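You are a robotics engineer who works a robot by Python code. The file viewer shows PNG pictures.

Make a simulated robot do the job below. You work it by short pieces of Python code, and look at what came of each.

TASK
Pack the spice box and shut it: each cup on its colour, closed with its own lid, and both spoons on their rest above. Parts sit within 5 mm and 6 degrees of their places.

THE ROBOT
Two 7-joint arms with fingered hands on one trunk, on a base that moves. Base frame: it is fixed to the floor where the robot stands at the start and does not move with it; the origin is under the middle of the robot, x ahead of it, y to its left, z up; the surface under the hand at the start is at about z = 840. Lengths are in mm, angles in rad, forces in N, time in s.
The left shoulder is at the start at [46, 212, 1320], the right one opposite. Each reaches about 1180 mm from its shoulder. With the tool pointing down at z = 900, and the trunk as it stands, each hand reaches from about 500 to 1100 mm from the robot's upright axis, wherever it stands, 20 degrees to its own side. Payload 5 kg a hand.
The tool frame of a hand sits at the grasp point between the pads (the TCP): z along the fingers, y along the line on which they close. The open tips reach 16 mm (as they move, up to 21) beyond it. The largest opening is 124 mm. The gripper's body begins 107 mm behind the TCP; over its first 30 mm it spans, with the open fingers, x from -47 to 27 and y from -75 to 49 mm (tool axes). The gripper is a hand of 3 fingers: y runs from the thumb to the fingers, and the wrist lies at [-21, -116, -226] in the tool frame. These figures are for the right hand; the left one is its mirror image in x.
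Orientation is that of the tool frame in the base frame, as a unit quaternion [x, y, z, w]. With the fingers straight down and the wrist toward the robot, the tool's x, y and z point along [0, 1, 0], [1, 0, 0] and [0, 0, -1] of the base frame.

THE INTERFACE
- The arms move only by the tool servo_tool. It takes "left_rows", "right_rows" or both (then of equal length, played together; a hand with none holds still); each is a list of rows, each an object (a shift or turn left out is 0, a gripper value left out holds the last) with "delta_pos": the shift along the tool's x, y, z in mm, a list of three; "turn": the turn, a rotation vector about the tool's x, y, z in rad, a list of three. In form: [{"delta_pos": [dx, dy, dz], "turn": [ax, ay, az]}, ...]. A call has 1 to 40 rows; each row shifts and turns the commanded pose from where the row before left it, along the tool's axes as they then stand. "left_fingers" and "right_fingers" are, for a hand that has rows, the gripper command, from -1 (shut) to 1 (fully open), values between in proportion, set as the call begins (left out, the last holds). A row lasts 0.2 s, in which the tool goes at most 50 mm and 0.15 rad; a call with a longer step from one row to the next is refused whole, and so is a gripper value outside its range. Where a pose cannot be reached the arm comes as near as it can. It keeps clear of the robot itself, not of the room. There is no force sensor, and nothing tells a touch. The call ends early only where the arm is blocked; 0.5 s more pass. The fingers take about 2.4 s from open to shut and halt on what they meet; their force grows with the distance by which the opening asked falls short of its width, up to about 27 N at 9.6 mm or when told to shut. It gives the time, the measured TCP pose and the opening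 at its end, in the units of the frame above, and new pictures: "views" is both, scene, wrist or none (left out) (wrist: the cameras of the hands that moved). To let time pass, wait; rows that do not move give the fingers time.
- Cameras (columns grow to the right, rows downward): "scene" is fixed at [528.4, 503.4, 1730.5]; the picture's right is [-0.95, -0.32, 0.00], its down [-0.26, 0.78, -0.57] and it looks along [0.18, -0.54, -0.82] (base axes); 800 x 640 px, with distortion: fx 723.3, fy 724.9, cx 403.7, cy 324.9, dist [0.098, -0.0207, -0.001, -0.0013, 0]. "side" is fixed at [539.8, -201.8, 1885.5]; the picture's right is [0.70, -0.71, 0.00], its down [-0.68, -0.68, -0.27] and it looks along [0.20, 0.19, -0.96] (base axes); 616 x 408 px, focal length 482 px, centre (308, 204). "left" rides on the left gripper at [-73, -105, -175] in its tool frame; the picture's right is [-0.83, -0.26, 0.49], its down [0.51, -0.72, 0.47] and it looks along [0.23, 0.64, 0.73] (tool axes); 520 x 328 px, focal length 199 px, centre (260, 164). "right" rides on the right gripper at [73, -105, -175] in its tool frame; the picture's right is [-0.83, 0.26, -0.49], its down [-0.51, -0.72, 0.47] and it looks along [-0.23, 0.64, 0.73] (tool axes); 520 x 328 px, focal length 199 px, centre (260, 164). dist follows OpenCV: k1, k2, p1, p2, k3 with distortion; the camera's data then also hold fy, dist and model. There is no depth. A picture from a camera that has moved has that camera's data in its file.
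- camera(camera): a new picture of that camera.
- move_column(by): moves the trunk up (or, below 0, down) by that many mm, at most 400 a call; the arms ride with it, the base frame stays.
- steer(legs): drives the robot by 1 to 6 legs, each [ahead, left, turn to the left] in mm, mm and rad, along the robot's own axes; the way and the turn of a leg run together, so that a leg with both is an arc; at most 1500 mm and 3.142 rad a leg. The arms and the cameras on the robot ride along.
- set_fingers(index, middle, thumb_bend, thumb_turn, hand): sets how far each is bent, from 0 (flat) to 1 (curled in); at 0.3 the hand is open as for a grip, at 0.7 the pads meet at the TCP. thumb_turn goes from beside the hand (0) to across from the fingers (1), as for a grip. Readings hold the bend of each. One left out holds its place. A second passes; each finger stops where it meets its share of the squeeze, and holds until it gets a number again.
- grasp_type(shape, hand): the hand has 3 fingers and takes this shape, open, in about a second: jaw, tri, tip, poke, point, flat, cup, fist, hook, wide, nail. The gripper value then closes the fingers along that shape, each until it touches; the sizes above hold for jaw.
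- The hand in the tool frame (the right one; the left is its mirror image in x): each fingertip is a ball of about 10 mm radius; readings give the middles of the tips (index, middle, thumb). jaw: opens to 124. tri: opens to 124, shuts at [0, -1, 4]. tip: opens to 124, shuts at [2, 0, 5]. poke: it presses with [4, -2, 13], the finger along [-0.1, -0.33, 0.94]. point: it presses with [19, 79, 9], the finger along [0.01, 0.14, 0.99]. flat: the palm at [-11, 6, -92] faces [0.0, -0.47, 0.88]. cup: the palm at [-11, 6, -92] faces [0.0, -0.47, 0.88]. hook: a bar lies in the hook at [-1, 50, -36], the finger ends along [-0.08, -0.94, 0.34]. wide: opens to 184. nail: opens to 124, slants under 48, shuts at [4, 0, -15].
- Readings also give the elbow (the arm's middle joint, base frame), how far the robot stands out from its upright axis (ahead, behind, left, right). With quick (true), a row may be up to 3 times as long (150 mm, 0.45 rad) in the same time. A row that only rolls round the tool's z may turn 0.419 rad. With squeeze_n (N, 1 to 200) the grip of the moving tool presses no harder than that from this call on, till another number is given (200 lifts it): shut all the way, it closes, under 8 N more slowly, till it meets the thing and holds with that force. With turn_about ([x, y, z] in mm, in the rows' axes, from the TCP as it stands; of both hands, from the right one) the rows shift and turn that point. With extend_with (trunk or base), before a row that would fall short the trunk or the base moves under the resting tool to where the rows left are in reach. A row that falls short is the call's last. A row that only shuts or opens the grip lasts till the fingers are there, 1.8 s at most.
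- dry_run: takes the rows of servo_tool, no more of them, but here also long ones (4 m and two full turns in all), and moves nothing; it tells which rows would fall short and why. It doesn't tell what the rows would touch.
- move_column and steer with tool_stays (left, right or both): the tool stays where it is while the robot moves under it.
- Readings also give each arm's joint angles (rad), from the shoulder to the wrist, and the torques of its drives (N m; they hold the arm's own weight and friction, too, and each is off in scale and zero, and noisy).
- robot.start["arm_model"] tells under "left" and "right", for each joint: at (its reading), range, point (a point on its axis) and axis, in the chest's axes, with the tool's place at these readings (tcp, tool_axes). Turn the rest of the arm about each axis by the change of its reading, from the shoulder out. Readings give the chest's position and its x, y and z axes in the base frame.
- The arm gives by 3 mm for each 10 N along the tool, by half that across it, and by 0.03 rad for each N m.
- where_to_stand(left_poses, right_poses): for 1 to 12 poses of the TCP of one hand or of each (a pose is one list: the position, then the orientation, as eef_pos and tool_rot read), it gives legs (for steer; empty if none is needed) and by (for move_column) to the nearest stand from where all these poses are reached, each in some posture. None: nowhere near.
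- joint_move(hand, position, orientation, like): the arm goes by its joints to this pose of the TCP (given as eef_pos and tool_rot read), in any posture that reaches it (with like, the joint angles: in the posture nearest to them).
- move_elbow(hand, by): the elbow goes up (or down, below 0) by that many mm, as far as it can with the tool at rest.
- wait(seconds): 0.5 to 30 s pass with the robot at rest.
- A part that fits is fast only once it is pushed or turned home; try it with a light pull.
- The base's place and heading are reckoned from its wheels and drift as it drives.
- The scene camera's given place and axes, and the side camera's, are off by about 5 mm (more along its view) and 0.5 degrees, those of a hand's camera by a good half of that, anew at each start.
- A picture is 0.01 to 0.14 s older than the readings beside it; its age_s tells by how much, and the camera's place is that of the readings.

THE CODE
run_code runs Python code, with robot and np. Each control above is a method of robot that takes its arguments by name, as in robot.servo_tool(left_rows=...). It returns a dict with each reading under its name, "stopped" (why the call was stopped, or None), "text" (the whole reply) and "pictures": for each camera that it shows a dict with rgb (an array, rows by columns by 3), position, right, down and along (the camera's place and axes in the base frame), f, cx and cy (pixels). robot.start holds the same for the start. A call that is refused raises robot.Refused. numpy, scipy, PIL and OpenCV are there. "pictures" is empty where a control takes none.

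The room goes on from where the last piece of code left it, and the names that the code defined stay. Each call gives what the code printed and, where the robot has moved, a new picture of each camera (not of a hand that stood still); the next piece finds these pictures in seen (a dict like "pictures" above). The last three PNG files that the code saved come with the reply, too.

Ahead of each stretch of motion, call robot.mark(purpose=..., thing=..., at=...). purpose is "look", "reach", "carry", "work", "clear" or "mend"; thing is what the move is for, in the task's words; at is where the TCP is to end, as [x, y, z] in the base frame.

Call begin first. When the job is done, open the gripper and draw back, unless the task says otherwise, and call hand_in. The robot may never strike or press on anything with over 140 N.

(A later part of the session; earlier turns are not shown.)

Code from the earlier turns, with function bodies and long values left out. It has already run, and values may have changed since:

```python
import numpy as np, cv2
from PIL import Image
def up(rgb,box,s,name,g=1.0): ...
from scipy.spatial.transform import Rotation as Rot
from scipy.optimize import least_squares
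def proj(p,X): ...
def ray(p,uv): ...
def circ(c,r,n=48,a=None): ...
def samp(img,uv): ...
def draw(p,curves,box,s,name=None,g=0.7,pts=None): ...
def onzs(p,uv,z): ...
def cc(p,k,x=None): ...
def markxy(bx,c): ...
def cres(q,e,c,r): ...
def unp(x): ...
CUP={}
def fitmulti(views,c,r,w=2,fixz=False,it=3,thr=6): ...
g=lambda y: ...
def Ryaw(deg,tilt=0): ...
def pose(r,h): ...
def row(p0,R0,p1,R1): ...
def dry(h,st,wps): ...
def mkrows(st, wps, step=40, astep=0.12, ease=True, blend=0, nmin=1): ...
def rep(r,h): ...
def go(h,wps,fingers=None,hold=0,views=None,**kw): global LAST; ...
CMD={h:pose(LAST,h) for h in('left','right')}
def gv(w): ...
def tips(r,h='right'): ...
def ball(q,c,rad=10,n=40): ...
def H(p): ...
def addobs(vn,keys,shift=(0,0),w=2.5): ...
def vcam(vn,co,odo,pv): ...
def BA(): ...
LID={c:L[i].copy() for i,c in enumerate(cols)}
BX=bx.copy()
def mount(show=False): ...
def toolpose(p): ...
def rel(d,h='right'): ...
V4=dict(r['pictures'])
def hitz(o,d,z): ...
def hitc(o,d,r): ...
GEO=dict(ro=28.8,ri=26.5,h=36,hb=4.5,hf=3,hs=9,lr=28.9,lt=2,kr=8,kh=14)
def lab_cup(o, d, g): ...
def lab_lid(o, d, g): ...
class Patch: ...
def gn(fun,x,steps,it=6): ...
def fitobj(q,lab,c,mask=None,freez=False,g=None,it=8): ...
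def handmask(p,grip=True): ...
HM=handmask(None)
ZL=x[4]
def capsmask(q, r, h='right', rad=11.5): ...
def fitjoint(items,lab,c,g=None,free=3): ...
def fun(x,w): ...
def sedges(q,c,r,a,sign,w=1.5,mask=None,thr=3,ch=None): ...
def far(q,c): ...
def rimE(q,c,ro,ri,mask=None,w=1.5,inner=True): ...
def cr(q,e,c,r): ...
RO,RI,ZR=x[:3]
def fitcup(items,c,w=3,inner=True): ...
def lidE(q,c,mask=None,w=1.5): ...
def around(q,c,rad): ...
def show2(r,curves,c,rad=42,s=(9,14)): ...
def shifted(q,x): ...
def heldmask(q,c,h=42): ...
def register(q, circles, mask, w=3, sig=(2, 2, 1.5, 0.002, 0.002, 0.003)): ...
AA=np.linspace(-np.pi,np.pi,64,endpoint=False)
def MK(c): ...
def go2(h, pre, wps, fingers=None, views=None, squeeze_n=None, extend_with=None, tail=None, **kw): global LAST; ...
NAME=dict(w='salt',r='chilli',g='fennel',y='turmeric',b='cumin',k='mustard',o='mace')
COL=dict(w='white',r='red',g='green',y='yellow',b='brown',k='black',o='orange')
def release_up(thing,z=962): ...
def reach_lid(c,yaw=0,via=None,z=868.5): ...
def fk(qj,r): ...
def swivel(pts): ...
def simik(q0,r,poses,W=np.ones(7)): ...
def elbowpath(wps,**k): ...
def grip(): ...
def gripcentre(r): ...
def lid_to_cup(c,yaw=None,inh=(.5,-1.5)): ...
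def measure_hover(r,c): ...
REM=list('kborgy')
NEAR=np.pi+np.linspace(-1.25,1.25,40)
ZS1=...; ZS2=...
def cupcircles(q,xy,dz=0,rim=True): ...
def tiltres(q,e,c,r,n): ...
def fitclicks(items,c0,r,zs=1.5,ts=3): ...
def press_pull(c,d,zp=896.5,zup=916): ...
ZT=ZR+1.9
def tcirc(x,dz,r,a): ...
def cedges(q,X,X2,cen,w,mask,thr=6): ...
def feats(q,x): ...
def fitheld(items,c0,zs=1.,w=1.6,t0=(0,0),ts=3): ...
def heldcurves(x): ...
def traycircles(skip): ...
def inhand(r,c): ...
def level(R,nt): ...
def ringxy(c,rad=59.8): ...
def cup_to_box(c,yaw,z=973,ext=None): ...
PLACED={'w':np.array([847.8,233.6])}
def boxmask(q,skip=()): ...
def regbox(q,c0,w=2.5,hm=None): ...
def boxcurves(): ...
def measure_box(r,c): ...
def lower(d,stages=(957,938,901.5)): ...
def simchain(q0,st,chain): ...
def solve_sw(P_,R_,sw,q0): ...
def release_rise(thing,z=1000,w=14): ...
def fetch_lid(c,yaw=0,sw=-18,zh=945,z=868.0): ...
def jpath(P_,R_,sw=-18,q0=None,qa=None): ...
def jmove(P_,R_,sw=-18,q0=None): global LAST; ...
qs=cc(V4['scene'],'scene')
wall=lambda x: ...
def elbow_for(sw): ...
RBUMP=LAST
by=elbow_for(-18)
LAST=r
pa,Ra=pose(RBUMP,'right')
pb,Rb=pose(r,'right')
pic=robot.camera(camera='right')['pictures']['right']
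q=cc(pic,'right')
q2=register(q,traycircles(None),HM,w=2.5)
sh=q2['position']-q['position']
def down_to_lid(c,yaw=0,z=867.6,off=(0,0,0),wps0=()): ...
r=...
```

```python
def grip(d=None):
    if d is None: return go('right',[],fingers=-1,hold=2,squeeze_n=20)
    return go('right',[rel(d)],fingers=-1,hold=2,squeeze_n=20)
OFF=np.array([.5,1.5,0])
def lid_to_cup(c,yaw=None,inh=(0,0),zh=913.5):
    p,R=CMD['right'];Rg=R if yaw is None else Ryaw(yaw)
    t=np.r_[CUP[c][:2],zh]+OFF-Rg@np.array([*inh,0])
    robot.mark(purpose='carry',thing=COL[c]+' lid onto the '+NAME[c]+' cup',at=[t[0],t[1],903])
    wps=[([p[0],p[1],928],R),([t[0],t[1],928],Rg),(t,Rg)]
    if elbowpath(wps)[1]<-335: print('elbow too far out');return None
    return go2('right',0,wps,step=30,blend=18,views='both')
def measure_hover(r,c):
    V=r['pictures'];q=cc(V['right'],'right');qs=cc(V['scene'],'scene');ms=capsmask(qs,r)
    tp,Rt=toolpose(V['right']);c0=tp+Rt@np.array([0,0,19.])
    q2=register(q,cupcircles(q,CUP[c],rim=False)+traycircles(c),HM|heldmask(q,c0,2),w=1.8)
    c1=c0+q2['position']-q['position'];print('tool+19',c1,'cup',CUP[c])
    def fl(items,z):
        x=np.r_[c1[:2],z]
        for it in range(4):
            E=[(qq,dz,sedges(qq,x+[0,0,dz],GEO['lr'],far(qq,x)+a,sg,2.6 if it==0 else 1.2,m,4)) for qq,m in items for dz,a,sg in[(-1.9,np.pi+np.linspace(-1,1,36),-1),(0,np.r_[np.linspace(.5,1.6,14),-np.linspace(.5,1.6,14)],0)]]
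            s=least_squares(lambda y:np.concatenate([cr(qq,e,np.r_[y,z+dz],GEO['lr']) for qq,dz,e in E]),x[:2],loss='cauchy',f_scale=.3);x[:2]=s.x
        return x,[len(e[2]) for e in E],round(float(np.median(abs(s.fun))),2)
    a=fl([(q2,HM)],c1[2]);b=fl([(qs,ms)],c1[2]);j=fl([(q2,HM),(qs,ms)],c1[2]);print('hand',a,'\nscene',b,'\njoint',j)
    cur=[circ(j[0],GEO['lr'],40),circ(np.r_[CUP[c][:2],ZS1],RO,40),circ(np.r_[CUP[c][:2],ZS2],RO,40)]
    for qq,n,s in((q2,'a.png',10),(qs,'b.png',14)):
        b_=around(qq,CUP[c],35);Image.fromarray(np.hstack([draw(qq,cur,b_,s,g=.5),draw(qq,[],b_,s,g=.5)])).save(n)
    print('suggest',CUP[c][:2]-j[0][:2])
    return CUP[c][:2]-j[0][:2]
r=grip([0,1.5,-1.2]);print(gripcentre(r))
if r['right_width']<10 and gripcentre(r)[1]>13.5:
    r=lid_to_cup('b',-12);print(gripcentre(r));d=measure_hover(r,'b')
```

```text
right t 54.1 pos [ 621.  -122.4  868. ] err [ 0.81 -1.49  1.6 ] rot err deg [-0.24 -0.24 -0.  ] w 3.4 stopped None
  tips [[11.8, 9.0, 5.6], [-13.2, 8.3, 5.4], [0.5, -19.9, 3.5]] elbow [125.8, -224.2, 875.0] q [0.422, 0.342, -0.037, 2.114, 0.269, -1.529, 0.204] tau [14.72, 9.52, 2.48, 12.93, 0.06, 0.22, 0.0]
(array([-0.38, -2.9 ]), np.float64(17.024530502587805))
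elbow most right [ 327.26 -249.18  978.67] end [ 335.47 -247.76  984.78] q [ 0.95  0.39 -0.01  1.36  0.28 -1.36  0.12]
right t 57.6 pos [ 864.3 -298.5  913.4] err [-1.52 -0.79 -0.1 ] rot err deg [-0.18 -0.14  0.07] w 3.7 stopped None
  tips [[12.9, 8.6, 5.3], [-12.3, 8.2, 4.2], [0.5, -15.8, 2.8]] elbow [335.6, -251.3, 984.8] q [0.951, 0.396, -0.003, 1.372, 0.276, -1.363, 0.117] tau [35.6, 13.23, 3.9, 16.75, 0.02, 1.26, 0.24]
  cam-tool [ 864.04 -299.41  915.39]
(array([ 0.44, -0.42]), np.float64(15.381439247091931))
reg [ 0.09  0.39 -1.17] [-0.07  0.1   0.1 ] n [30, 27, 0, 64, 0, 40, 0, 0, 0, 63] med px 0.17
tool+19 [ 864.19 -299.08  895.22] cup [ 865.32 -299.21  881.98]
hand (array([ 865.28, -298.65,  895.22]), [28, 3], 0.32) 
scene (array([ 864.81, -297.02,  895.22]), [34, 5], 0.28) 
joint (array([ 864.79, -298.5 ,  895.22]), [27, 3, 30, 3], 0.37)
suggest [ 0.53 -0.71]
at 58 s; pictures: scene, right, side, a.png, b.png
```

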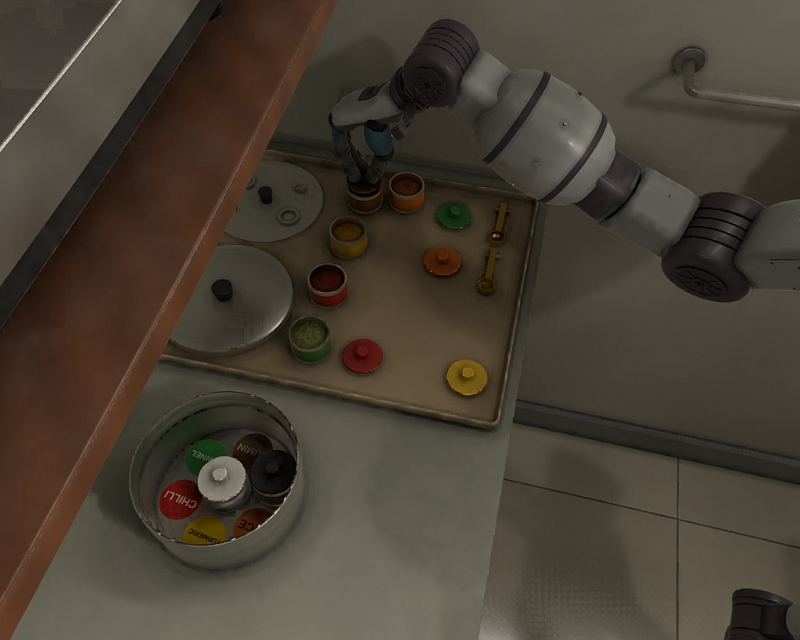

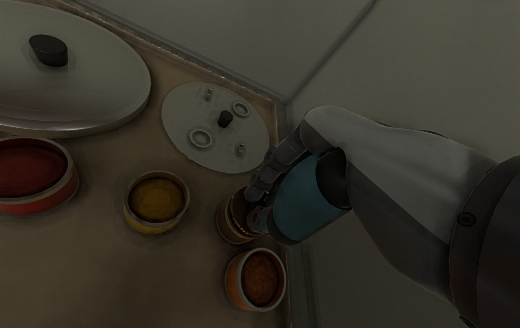

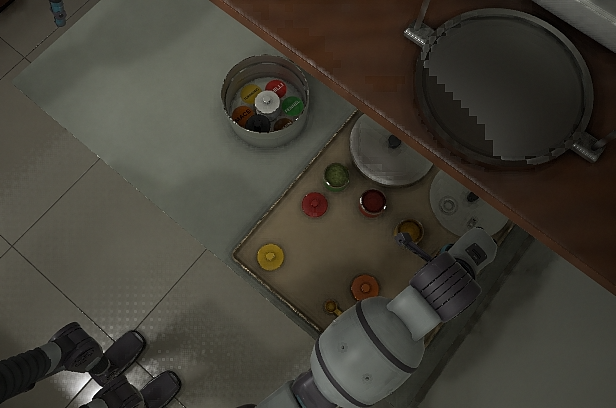

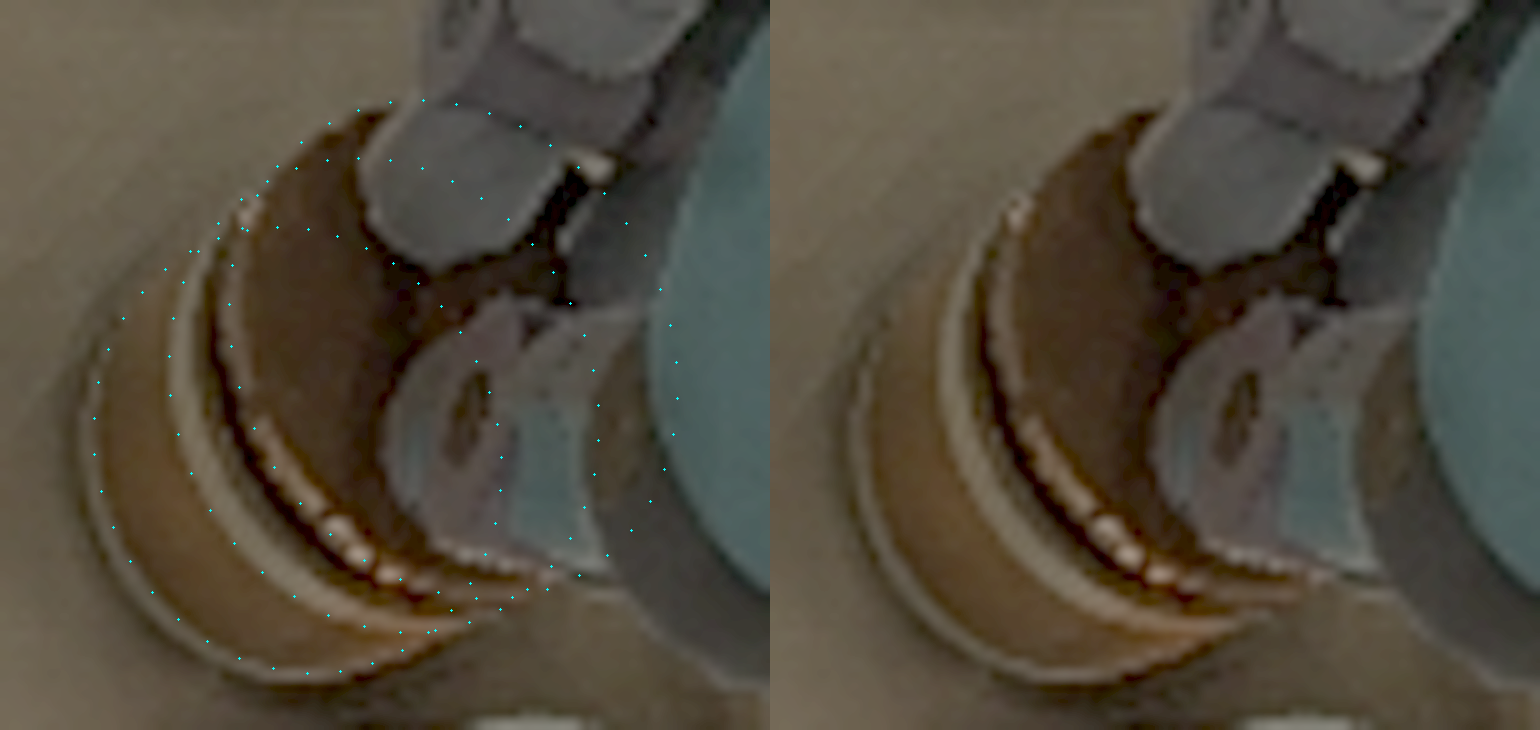

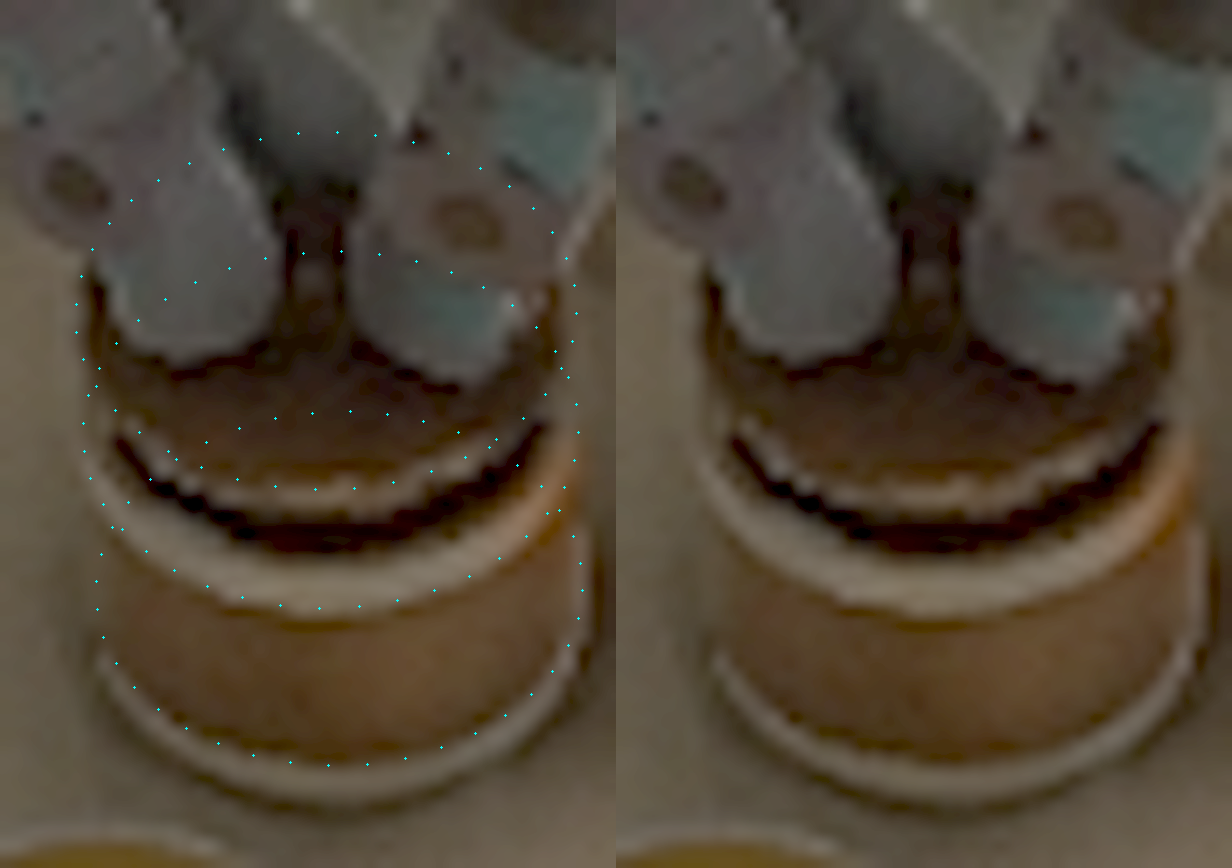

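```python
RINS=r
r=press_pull('b',[.2,-.6],zp=895,zup=914)
import shutil;shutil.copy('b.png','c.png')
x=inhand(r,'b')
```

```text
right t 58.8 pos [ 863.2 -300.5  902.3] err [-2.82 -2.19  7.3 ] rot err deg [-0.07 -0.64 -0.02] w 4.0 stopped None
  tips [[12.9, 8.6, 5.3], [-12.3, 8.2, 4.2], [0.5, -15.8, 2.8]] elbow [331.7, -246.4, 980.1] q [0.937, 0.394, -0.002, 1.36, 0.276, -1.333, 0.115] tau [25.4, 9.65, 1.22, 8.34, 0.55, -0.41, -0.17]
  cam-tool [ 863.82 -301.05  904.23]
right t 59.9 pos [ 861.8 -298.9  913.8] err [-4.22 -0.59 -0.2 ] rot err deg [-0.27 -0.22 -0.02] w 3.8 stopped None
  tips [[12.9, 8.6, 5.3], [-14.1, 7.2, 4.4], [-1.3, -15.2, 3.7]] elbow [331.1, -253.9, 981.8] q [0.949, 0.398, -0.003, 1.375, 0.278, -1.363, 0.117] tau [36.45, 13.37, 4.36, 16.75, 0.32, 1.28, 0.24]
  cam-tool [ 864.37 -300.4   914.64]
reg [-1.26  0.51 -0.1 ] [-0.09  0.1   0.11] n [0, 64, 0, 40, 0, 0, 0, 62] med px 0.2
held top [ 864.27 -298.88  895.91] bottom [ 863.07 -298.72  855.93] tilt [ 1.71 -0.23] n [39, 37, 40, 3] med 0.13
held top [ 863.93 -299.96  895.73] bottom [ 862.4  -297.96  855.81] tilt [ 2.19 -2.87] n [26, 39, 28, 3] med 0.21
held top [ 864.68 -300.27  894.15] bottom [ 862.66 -298.92  854.22] tilt [ 2.9  -1.93] n [26, 37, 28, 3, 40, 38, 40, 4] med 0.19
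middle in tool [ 0.44  0.2  40.36] axis in tool [-1.34  3.65]
at 60 s; pictures: scene, side, c.png, a.png, b.png
```

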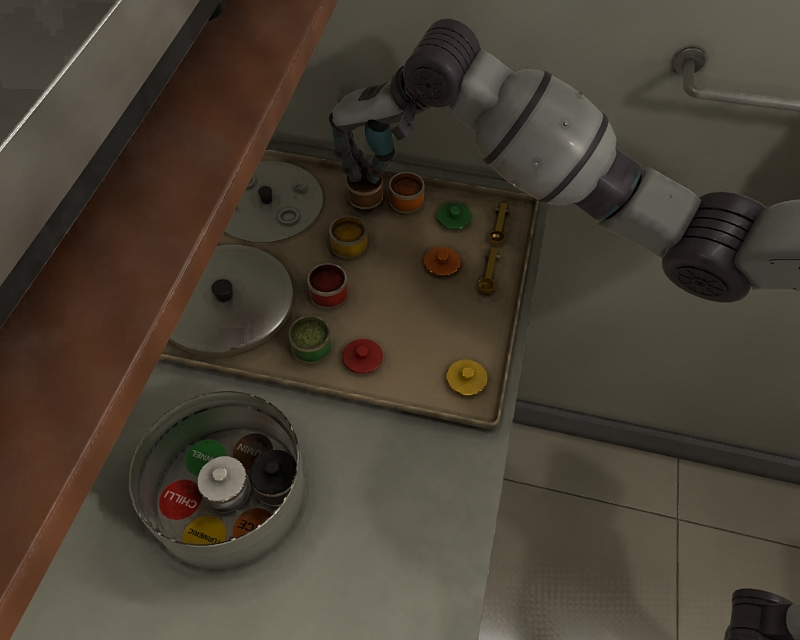

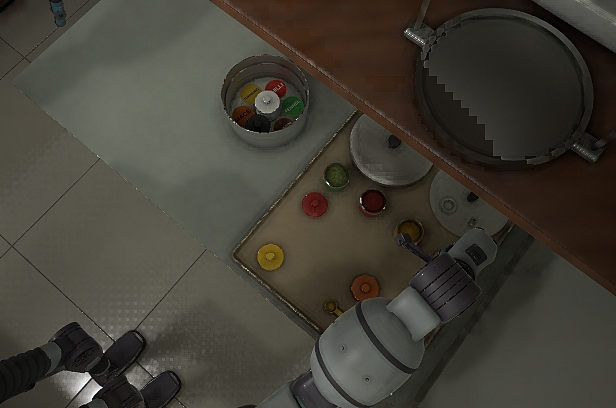

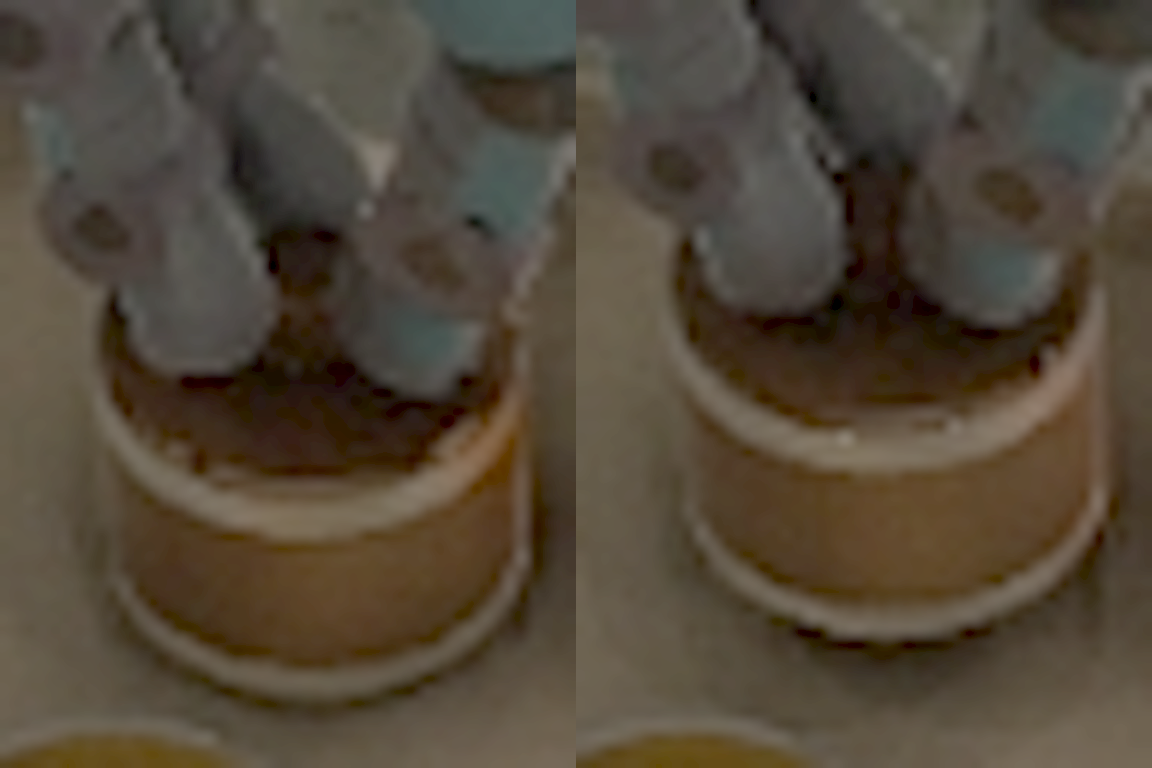

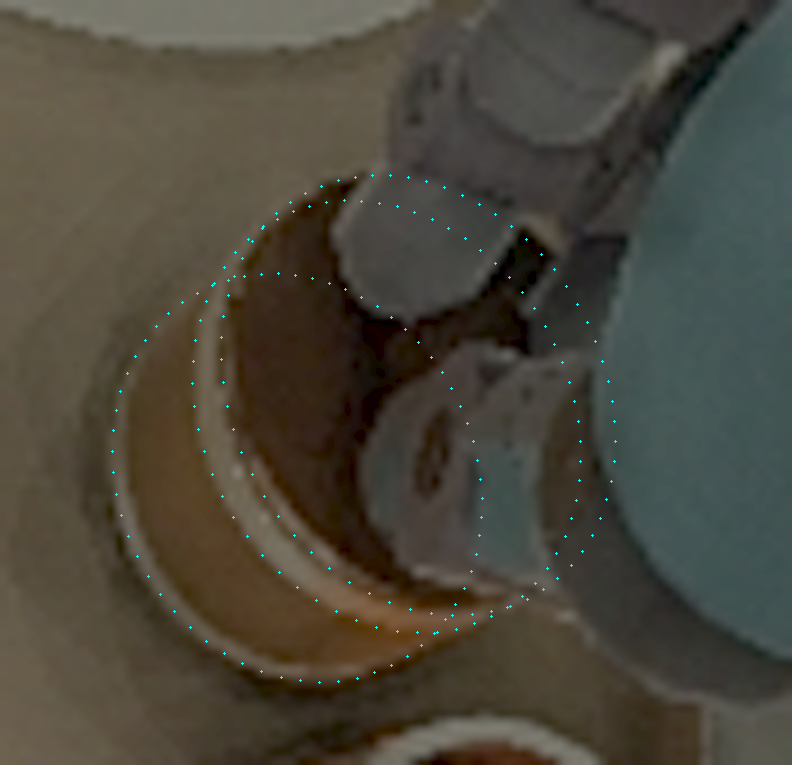

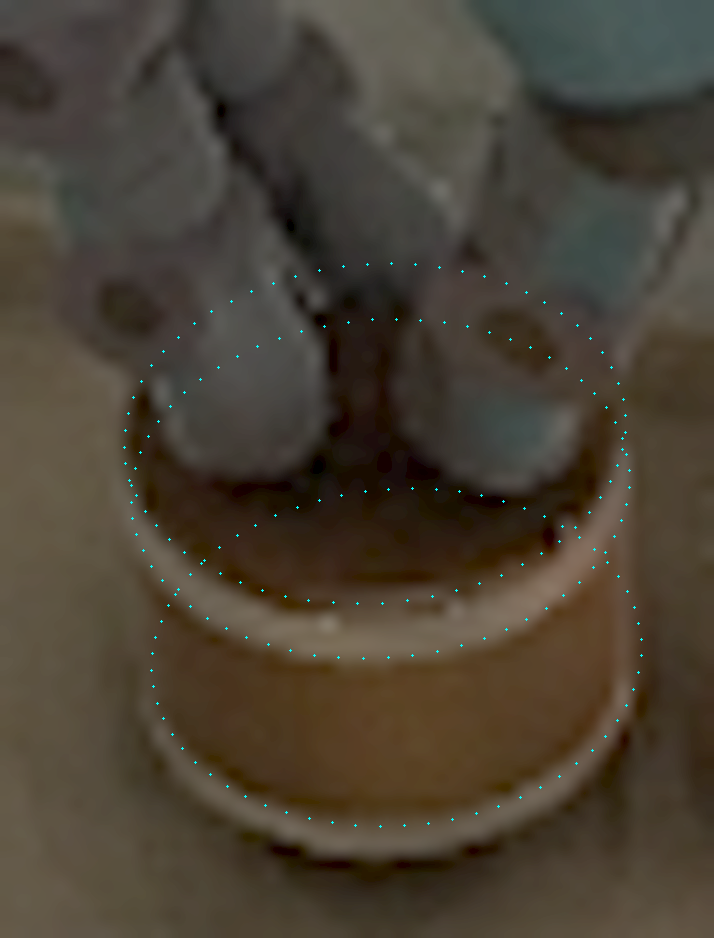

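```python
def cedges(q,X,X2,cen,w,mask,thr=4,sg=0):
    uv=proj(q,X);t=proj(q,X2)-uv;t/=np.linalg.norm(t,axis=1)[:,None];nn=np.stack([t[:,1],-t[:,0]],1)
    nn*=np.sign(((uv-proj(q,cen))*nn).sum(1))[:,None]
    s=np.arange(-w-.5,w+.51,.125);g_=uv[:,None]+s[None,:,None]*nn[:,None]
    v=(samp(q['rgb'],g_)+samp(q['rgb'],g_+.7*t[:,None])+samp(q['rgb'],g_-.7*t[:,None]))/3
    if sg: v=v@np.array(CH);g=sg*(v[:,8:]-v[:,:-8])
    else: g=np.linalg.norm(v[:,8:]-v[:,:-8],axis=2)
    ss=s[4:-4];out=[]
    for i in range(len(uv)):
        j=np.argmax(g[i])
        if j<1 or j>len(ss)-2 or g[i,j]<thr: continue
        lo,hi=max(j-6,0),min(j+7,len(ss));ww=np.clip(g[i,lo:hi]-.7*g[i,j],0,None);e=uv[i]+nn[i]*(ww@ss[lo:hi])/ww.sum()
        if mask is None or not mask[int(round(e[1])),int(round(e[0]))]: out.append(e)
    return np.array(out).reshape(-1,2)
CH=[0,0,1.]
def feats(q,x):
    f=far(q,x)
    return [(ZS1-ZT,RO,f+NEAR,-1),(ZS2-ZT,RO,f+NEAR,1),(-1.9,GEO['lr'],f+NEAR,1),(0,GEO['lr'],f+np.r_[np.linspace(.5,1.6,14),-np.linspace(.5,1.6,14)],0)]
def fitheld(items,c0,zs=1.,w=2,t0=(0,0),ts=3):
    x=np.r_[c0,t0]
    for it in range(4):
        E=[(q,dz,r,cedges(q,tcirc(x,dz,r,a)[0],tcirc(x,dz,r,a+.01)[0],tcirc(x,dz,r,a)[1],w if it==0 else 1.2,m,3,sg)) for q,m in items for dz,r,a,sg in feats(q,x)]
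        def f(y):
            o=[tiltres(q,e,tcirc(y,dz,r,AA[:1])[1],r,tcirc(y,dz,r,AA[:1])[2]) for q,dz,r,e in E if len(e)]
            return np.r_[np.arcsinh(np.concatenate(o)/.25)/2.5,(y[2]-c0[2])/zs,(y[3:]-t0)/np.radians(ts)]
        s=least_squares(f,x,x_scale=[1,1,1,.02,.02]);x=s.x
    print('held top',x[:3],'bottom',tcirc(x,-40,1,AA[:1])[1],'tilt',np.degrees(x[3:]),'n',[len(e[3]) for e in E],'med',round(float(np.median(abs(np.sinh(s.fun[:-3]*2.5)*.25))),2))
    return x
x=inhand(r,'b');shutil.copy('a.png','c.png')
OFFB=np.array([-.5,1.0,0])
r=cup_to_box('b',9,z=970)
x=measure_box(r,'b')
```

```text
reg [-1.26  0.51 -0.1 ] [-0.09  0.1   0.11] n [0, 64, 0, 40, 0, 0, 0, 62] med px 0.2
held top [ 864.54 -298.99  895.86] bottom [ 864.24 -298.92  855.86] tilt [ 0.44 -0.1 ] n [40, 40, 40, 3] med 0.13
held top [ 864.62 -300.29  895.64] bottom [ 864.75 -300.39  855.64] tilt [-0.18  0.15] n [30, 38, 29, 3] med 0.15
held top [ 865.21 -300.69  894.14] bottom [ 865.06 -300.8   854.14] tilt [0.22 0.15] n [30, 39, 28, 3, 40, 40, 40, 3] med 0.14
middle in tool [-0.38  1.87 40.42] axis in tool [0.14 0.6 ]
elbow most right [ 349.69 -255.27  999.65] end [385.21 -42.9  979.76] q [ 1.04 -0.02 -0.42  1.5   0.1  -1.53  0.29]
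right t 64.2 pos [841.  172.4 972.9] err [-1.59 -2.43  2.9 ] rot err deg [ 0.09 -0.1  -0.24] w 3.4 stopped None
  tips [[12.2, 9.0, 5.7], [-12.4, 7.6, 4.1], [-1.3, -15.2, 3.7]] elbow [423.6, -136.8, 1030.1] q [1.173, 0.202, -0.719, 1.51, 0.361, -1.466, 0.56] tau [39.84, -0.1, 9.26, 12.83, -0.62, 1.34, 0.2]
  cam-tool [841.48 172.7  971.42]
reg [ 0.37 -0.17  0.04] [-0.06 -0.09 -0.1 ] n [43, 18, 61, 16, 57, 36, 56] med px 0.24
as held before: top [844.46 172.47 951.32] bottom [844.57 172.75 911.32]
held top [844.66 172.58 951.28] bottom [844.44 173.43 911.29] tilt [ 0.33 -1.21] n [29, 38, 26, 3] med 0.09
target [845.3  173.99] mark [845.29 173.66]
at 64 s; pictures: scene, right, side, c.png, a.png, b.png
```

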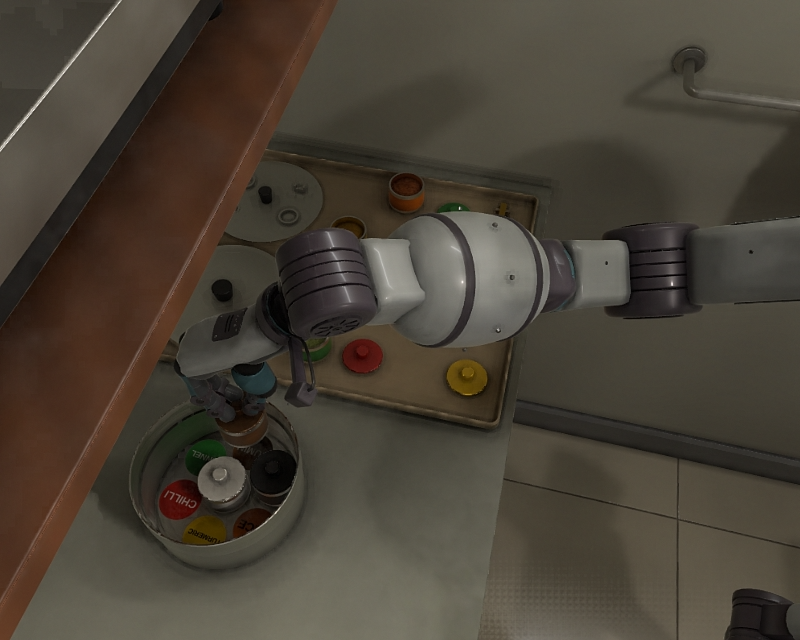

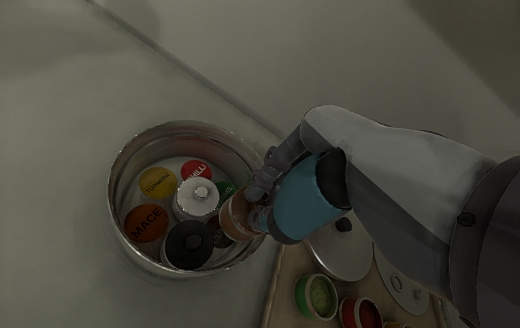

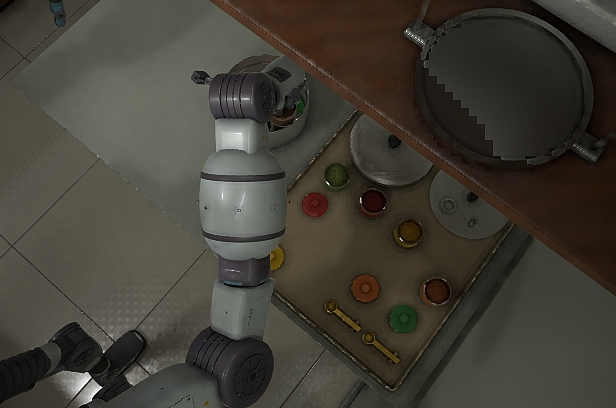

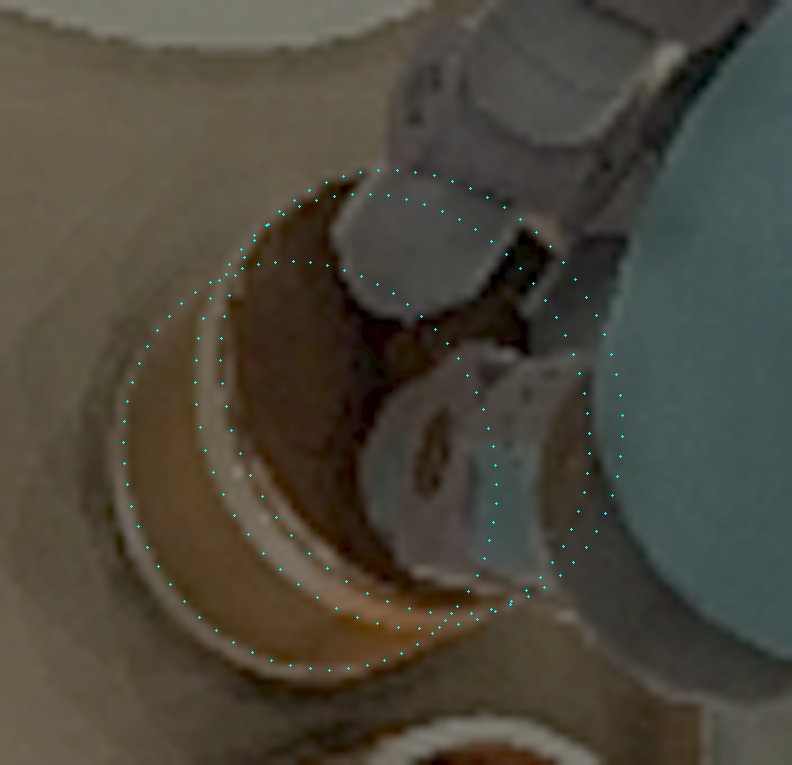

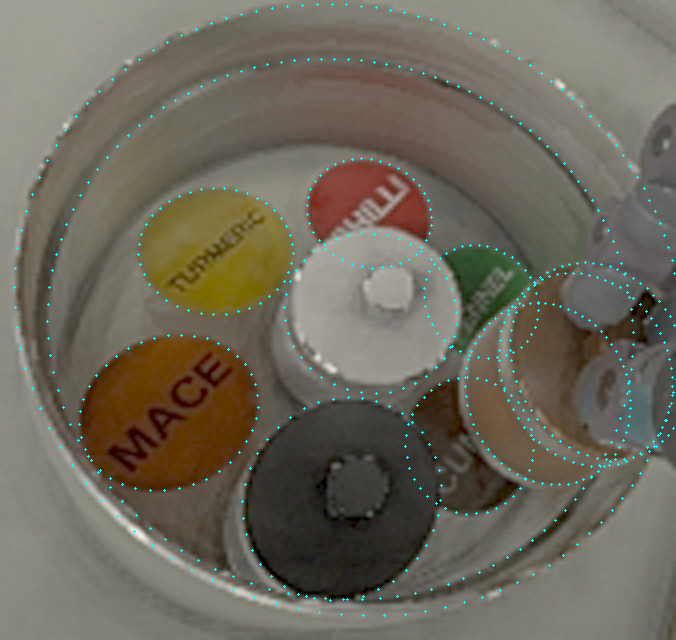

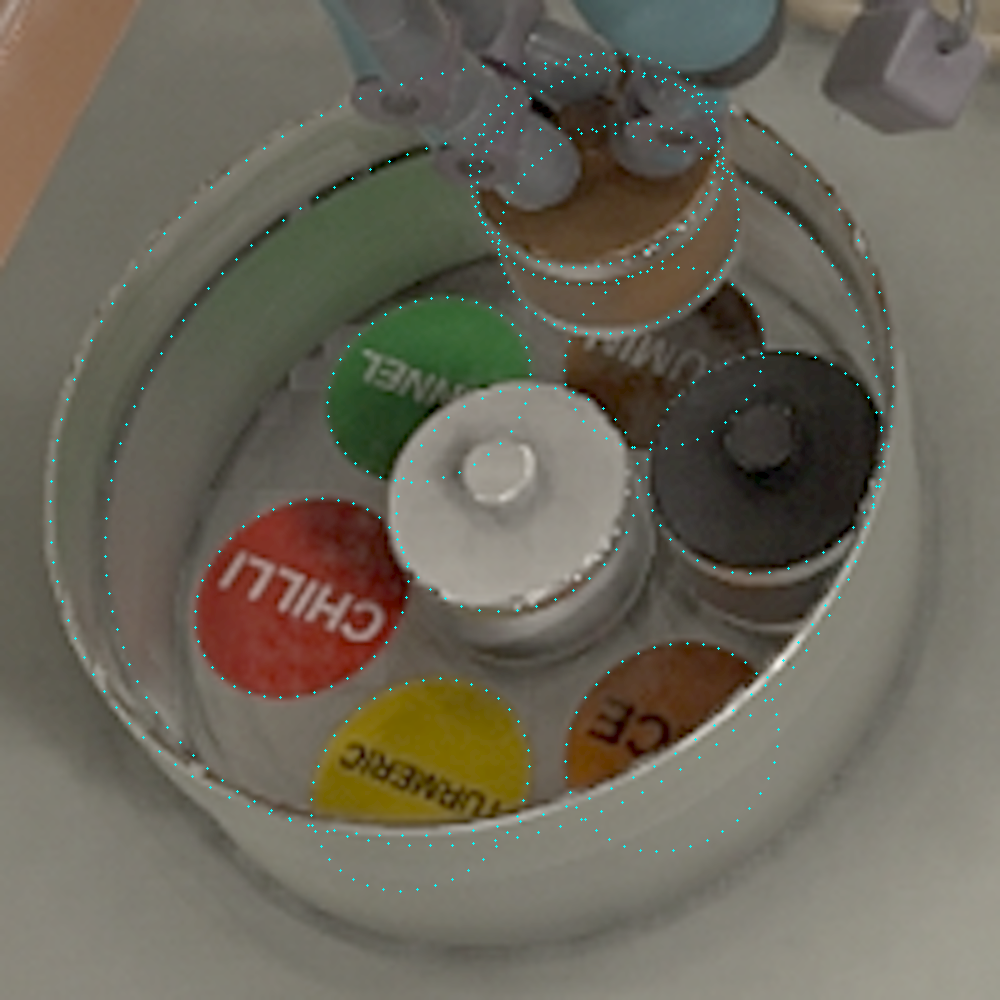

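```python
def zerr(r): return (r['right_eef_pos'][2]+toolpose(r['pictures']['right'])[0][2])/2-CMD['right'][0][2]
def lower(d,x,stages=(39,)):
    # x: the held cup as measured at the hover; stages: heights of its foot over the floor where a catch is looked for
    p,R=CMD['right'];t=p+np.r_[d,0];e0=zerr(LAST);zf=p[2]-(x[2]-ZT);first=True
    for hgt in list(stages)+[None]:
        z=zf+hgt-5 if hgt is not None else zf-1.8
        if first: r=go2('right',0,[([t[0],t[1],p[2]-3],R)],step=4,ease=False,tail=[([([t[0],t[1],z],R)],dict(step=7,ease=False))],views='both')
        else: r=go2('right',0,[([t[0],t[1],z],R)],step=10,views='both')
        first=False;ez=zerr(r)-e0;print('  ez',round(ez,1))
        if r['stopped'] or (hgt is not None and ez>2.6): print('BLOCKED?');break
    return r
r=lower([.7,.9],x)
x=measure_box(r,'b')
```

```text
right t 65.9 pos [841.4 174.6 936.6] err [-1.89 -1.13  0.  ] rot err deg [ 0.09 -0.1  -0.24] w 3.4 stopped None
  tips [[12.2, 9.0, 5.7], [-12.4, 7.6, 4.1], [-1.3, -15.2, 3.7]] elbow [408.7, -137.0, 1014.6] q [1.136, 0.201, -0.73, 1.482, 0.337, -1.412, 0.562] tau [38.97, -0.51, 8.82, 14.45, -0.7, 1.4, 0.27]
  cam-tool [842.01 173.74 936.4 ]
  ez -2.3
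right t 67.2 pos [842.6 174.9 904. ] err [-0.69 -0.83  3.2 ] rot err deg [ 0.18 -0.18 -0.24] w 3.7 stopped None
  tips [[12.2, 9.0, 5.7], [-12.4, 7.6, 4.1], [-1.3, -15.2, 3.7]] elbow [401.7, -137.7, 1005.4] q [1.114, 0.204, -0.752, 1.452, 0.325, -1.353, 0.571] tau [36.77, 0.07, 7.44, 12.02, -0.3, 0.69, 0.24]
  cam-tool [842.79 176.11 904.  ]
  ez 1.0
reg [ 0.07 -1.   -1.19] [-0.06 -0.07 -0.17] n [38, 11, 64, 0, 51, 31, 41] med px 0.21
as held before: top [845.4  174.96 882.63] bottom [845.58 175.28 842.64]
held top [845.66 175.   882.62] bottom [845.68 176.43 842.64] tilt [-0.02 -2.05] n [20, 14, 23, 3] med 0.11
target [845.3  173.99] mark [845.29 173.66]
at 67 s; pictures: scene, right, side, a.png, b.png
```

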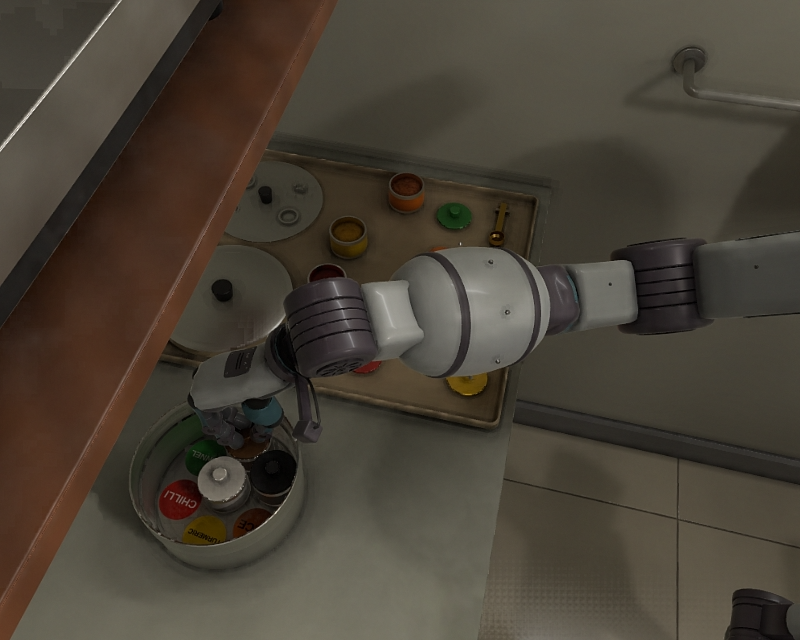

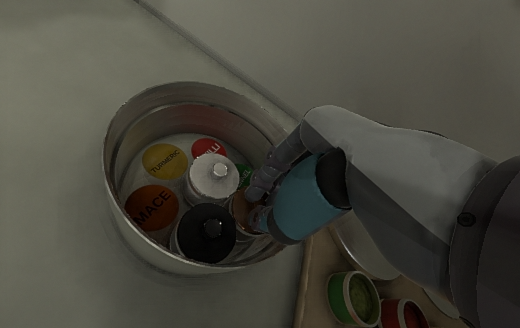

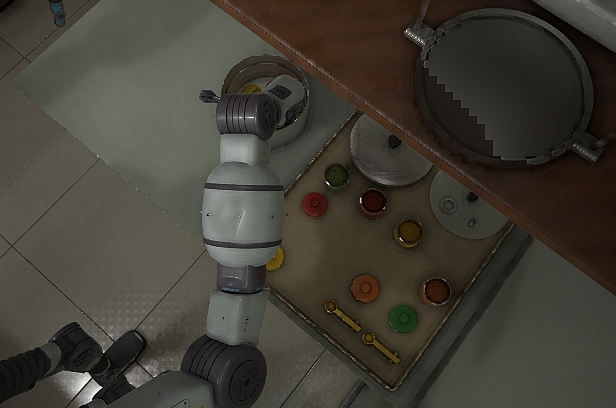

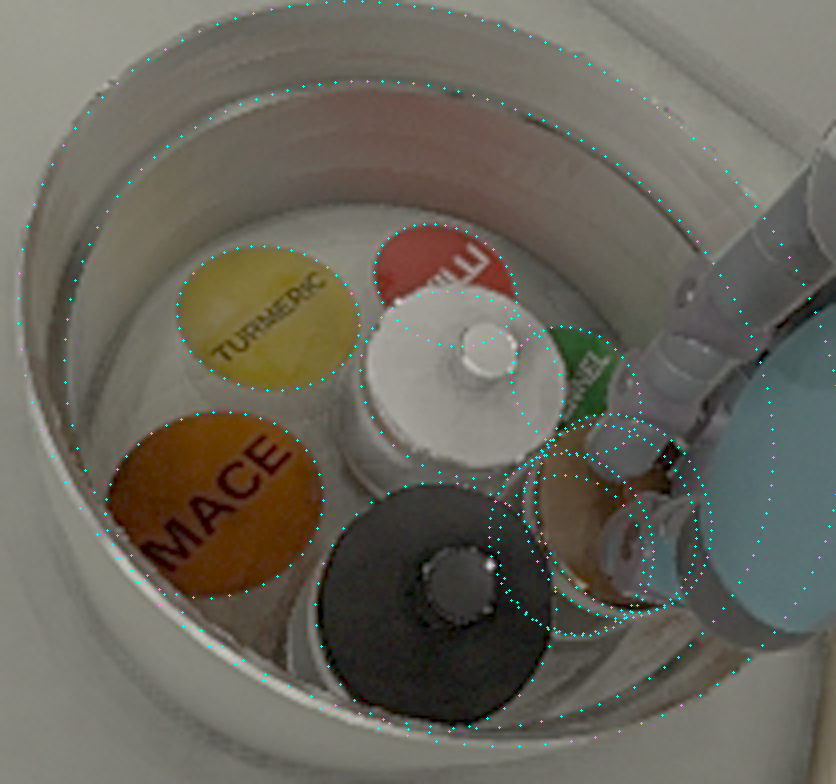

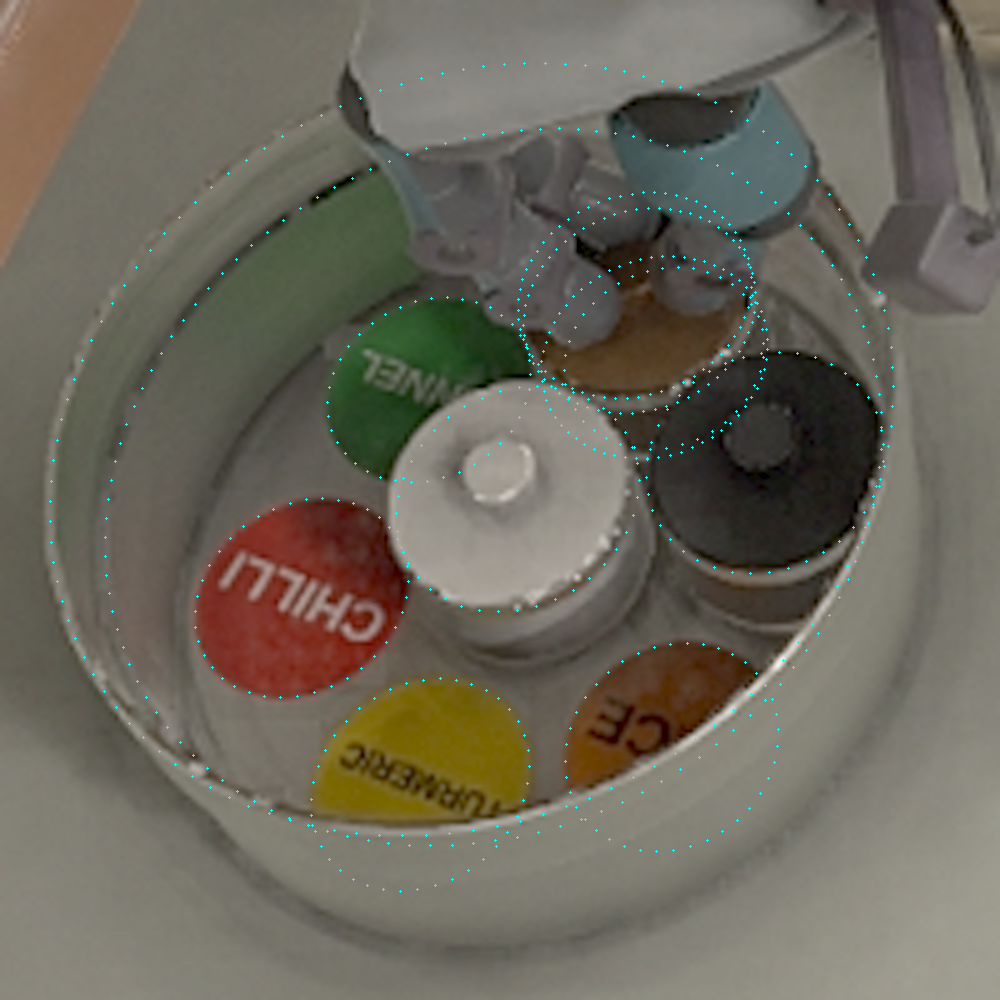

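```python
PLACED['b']=np.array([845.5,174.8]);REM.remove('b')
def leave_box(thing,mid,yaw,w=14,z=968):
    p,R=CMD['right'];robot.mark(purpose='clear',thing=thing,at=list(mid))
    wps=[([p[0],p[1],z+12],R),(mid,Ryaw(yaw))]
    if elbowpath(wps)[1]<-335: print('elbow too far out');return None
    return go2('right',2,[([p[0],p[1],p[2]+14],R)],step=7,ease=False,fingers=gv(w),tail=[(wps,dict(step=36,blend=22))],views='both')
def tuck(sw=-18):
    global LAST
    by=elbow_for(sw)
    if by<-15: LAST=robot.move_elbow(hand='right',by=by);rep(LAST,'right');print('swivel',swivel(fk(LAST['right_joint angles'],LAST)[2]))
def placed_check(r):
    qs=cc(r['pictures']['scene'],'scene');qd=cc(seen['side'],'side')
    for k,xy in PLACED.items():
        o=np.zeros(qs['rgb'].shape[:2],bool)
        c,e=fitjoint([(qs,None)],lab_lid,np.r_[xy,ZT+.6],free=2);print(k,c,'off mark',c[:2]-markxy(BX,k),e)
    draw(qs,boxcurves(),(120,380,320,580),5,'c.png',g=.55)
r=leave_box('cumin cup',[750,-10,955],-5)
if r and not r['stopped']:
    RL=r;robot.mark(purpose='reach',thing='orange lid',at=[704,-214,868]);tuck()
    LID['o']=np.array([704.0,-213.8]);r=down_to_lid('o',yaw=-12,z=866.8,off=np.array([.5,1.2,0]))
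    placed_check(r)
```

```text
elbow most right [ 324.39 -275.09  988.96] end [ 324.39 -275.09  988.96] q [ 0.96  0.49 -0.58  1.87  0.36 -1.6   0.71]
right t 71.5 pos [748.3 -12.1 953.5] err [-1.7 -2.1 -1.5] rot err deg [-0.02 -0.49 -0.19] w 14.7 stopped None
  tips [[13.3, 16.0, 4.8], [-11.7, 16.7, 4.8], [0.1, -18.0, 3.0]] elbow [319.3, -278.0, 988.9] q [0.941, 0.497, -0.571, 1.881, 0.351, -1.599, 0.712] tau [31.82, 8.27, 9.13, 10.61, -0.58, 1.02, 0.11]
  cam-tool [749.13 -11.65 953.83]
swivel now -41 to [ 294.73 -155.84  918.48] q [ 0.81  0.21 -0.27  1.88  0.1  -1.68  0.38]
right t 72.8 pos [748.  -12.7 953.6] err [-2.  -2.7 -1.4] rot err deg [ 0.23 -0.25 -0.11] w 14.7 stopped None
  tips [[13.3, 16.0, 4.8], [-11.7, 16.7, 4.8], [0.1, -18.0, 3.0]] elbow [298.5, -175.0, 926.5] q [0.822, 0.251, -0.304, 1.881, 0.145, -1.674, 0.429] tau [32.21, 5.44, 4.59, 14.38, -0.4, 1.2, 0.21]
swivel -21.16455456457284
elbow most right [ 208.58 -274.53  920.04] end [ 194.94 -270.3   912.6 ] q [ 0.59  0.45 -0.04  1.89  0.28 -1.5   0.35]
right t 75.8 pos [ 703.1 -214.3  869. ] err [-1.69 -1.64  2.2 ] rot err deg [ 0.13 -0.34 -0.02] w 22.0 stopped None
  tips [[12.9, 20.6, 4.0], [-12.2, 20.8, 4.7], [0.0, -22.7, 3.1]] elbow [187.2, -267.8, 911.0] q [0.569, 0.442, -0.037, 1.881, 0.272, -1.464, 0.346] tau [22.52, 13.64, 6.06, 14.55, -0.14, 0.92, 0.1]
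  cam-tool [ 702.63 -214.57  868.64]
w [850.29 233.24 884.48] off mark [ 1.95 -0.47] 4.4
k [794.29 206.44 884.48] off mark [-0.52  0.11] 3.7
b [845.81 173.93 884.48] off mark [0.52 0.26] 3.5
at 76 s; pictures: scene, right, side, a.png, b.png, c.png
```

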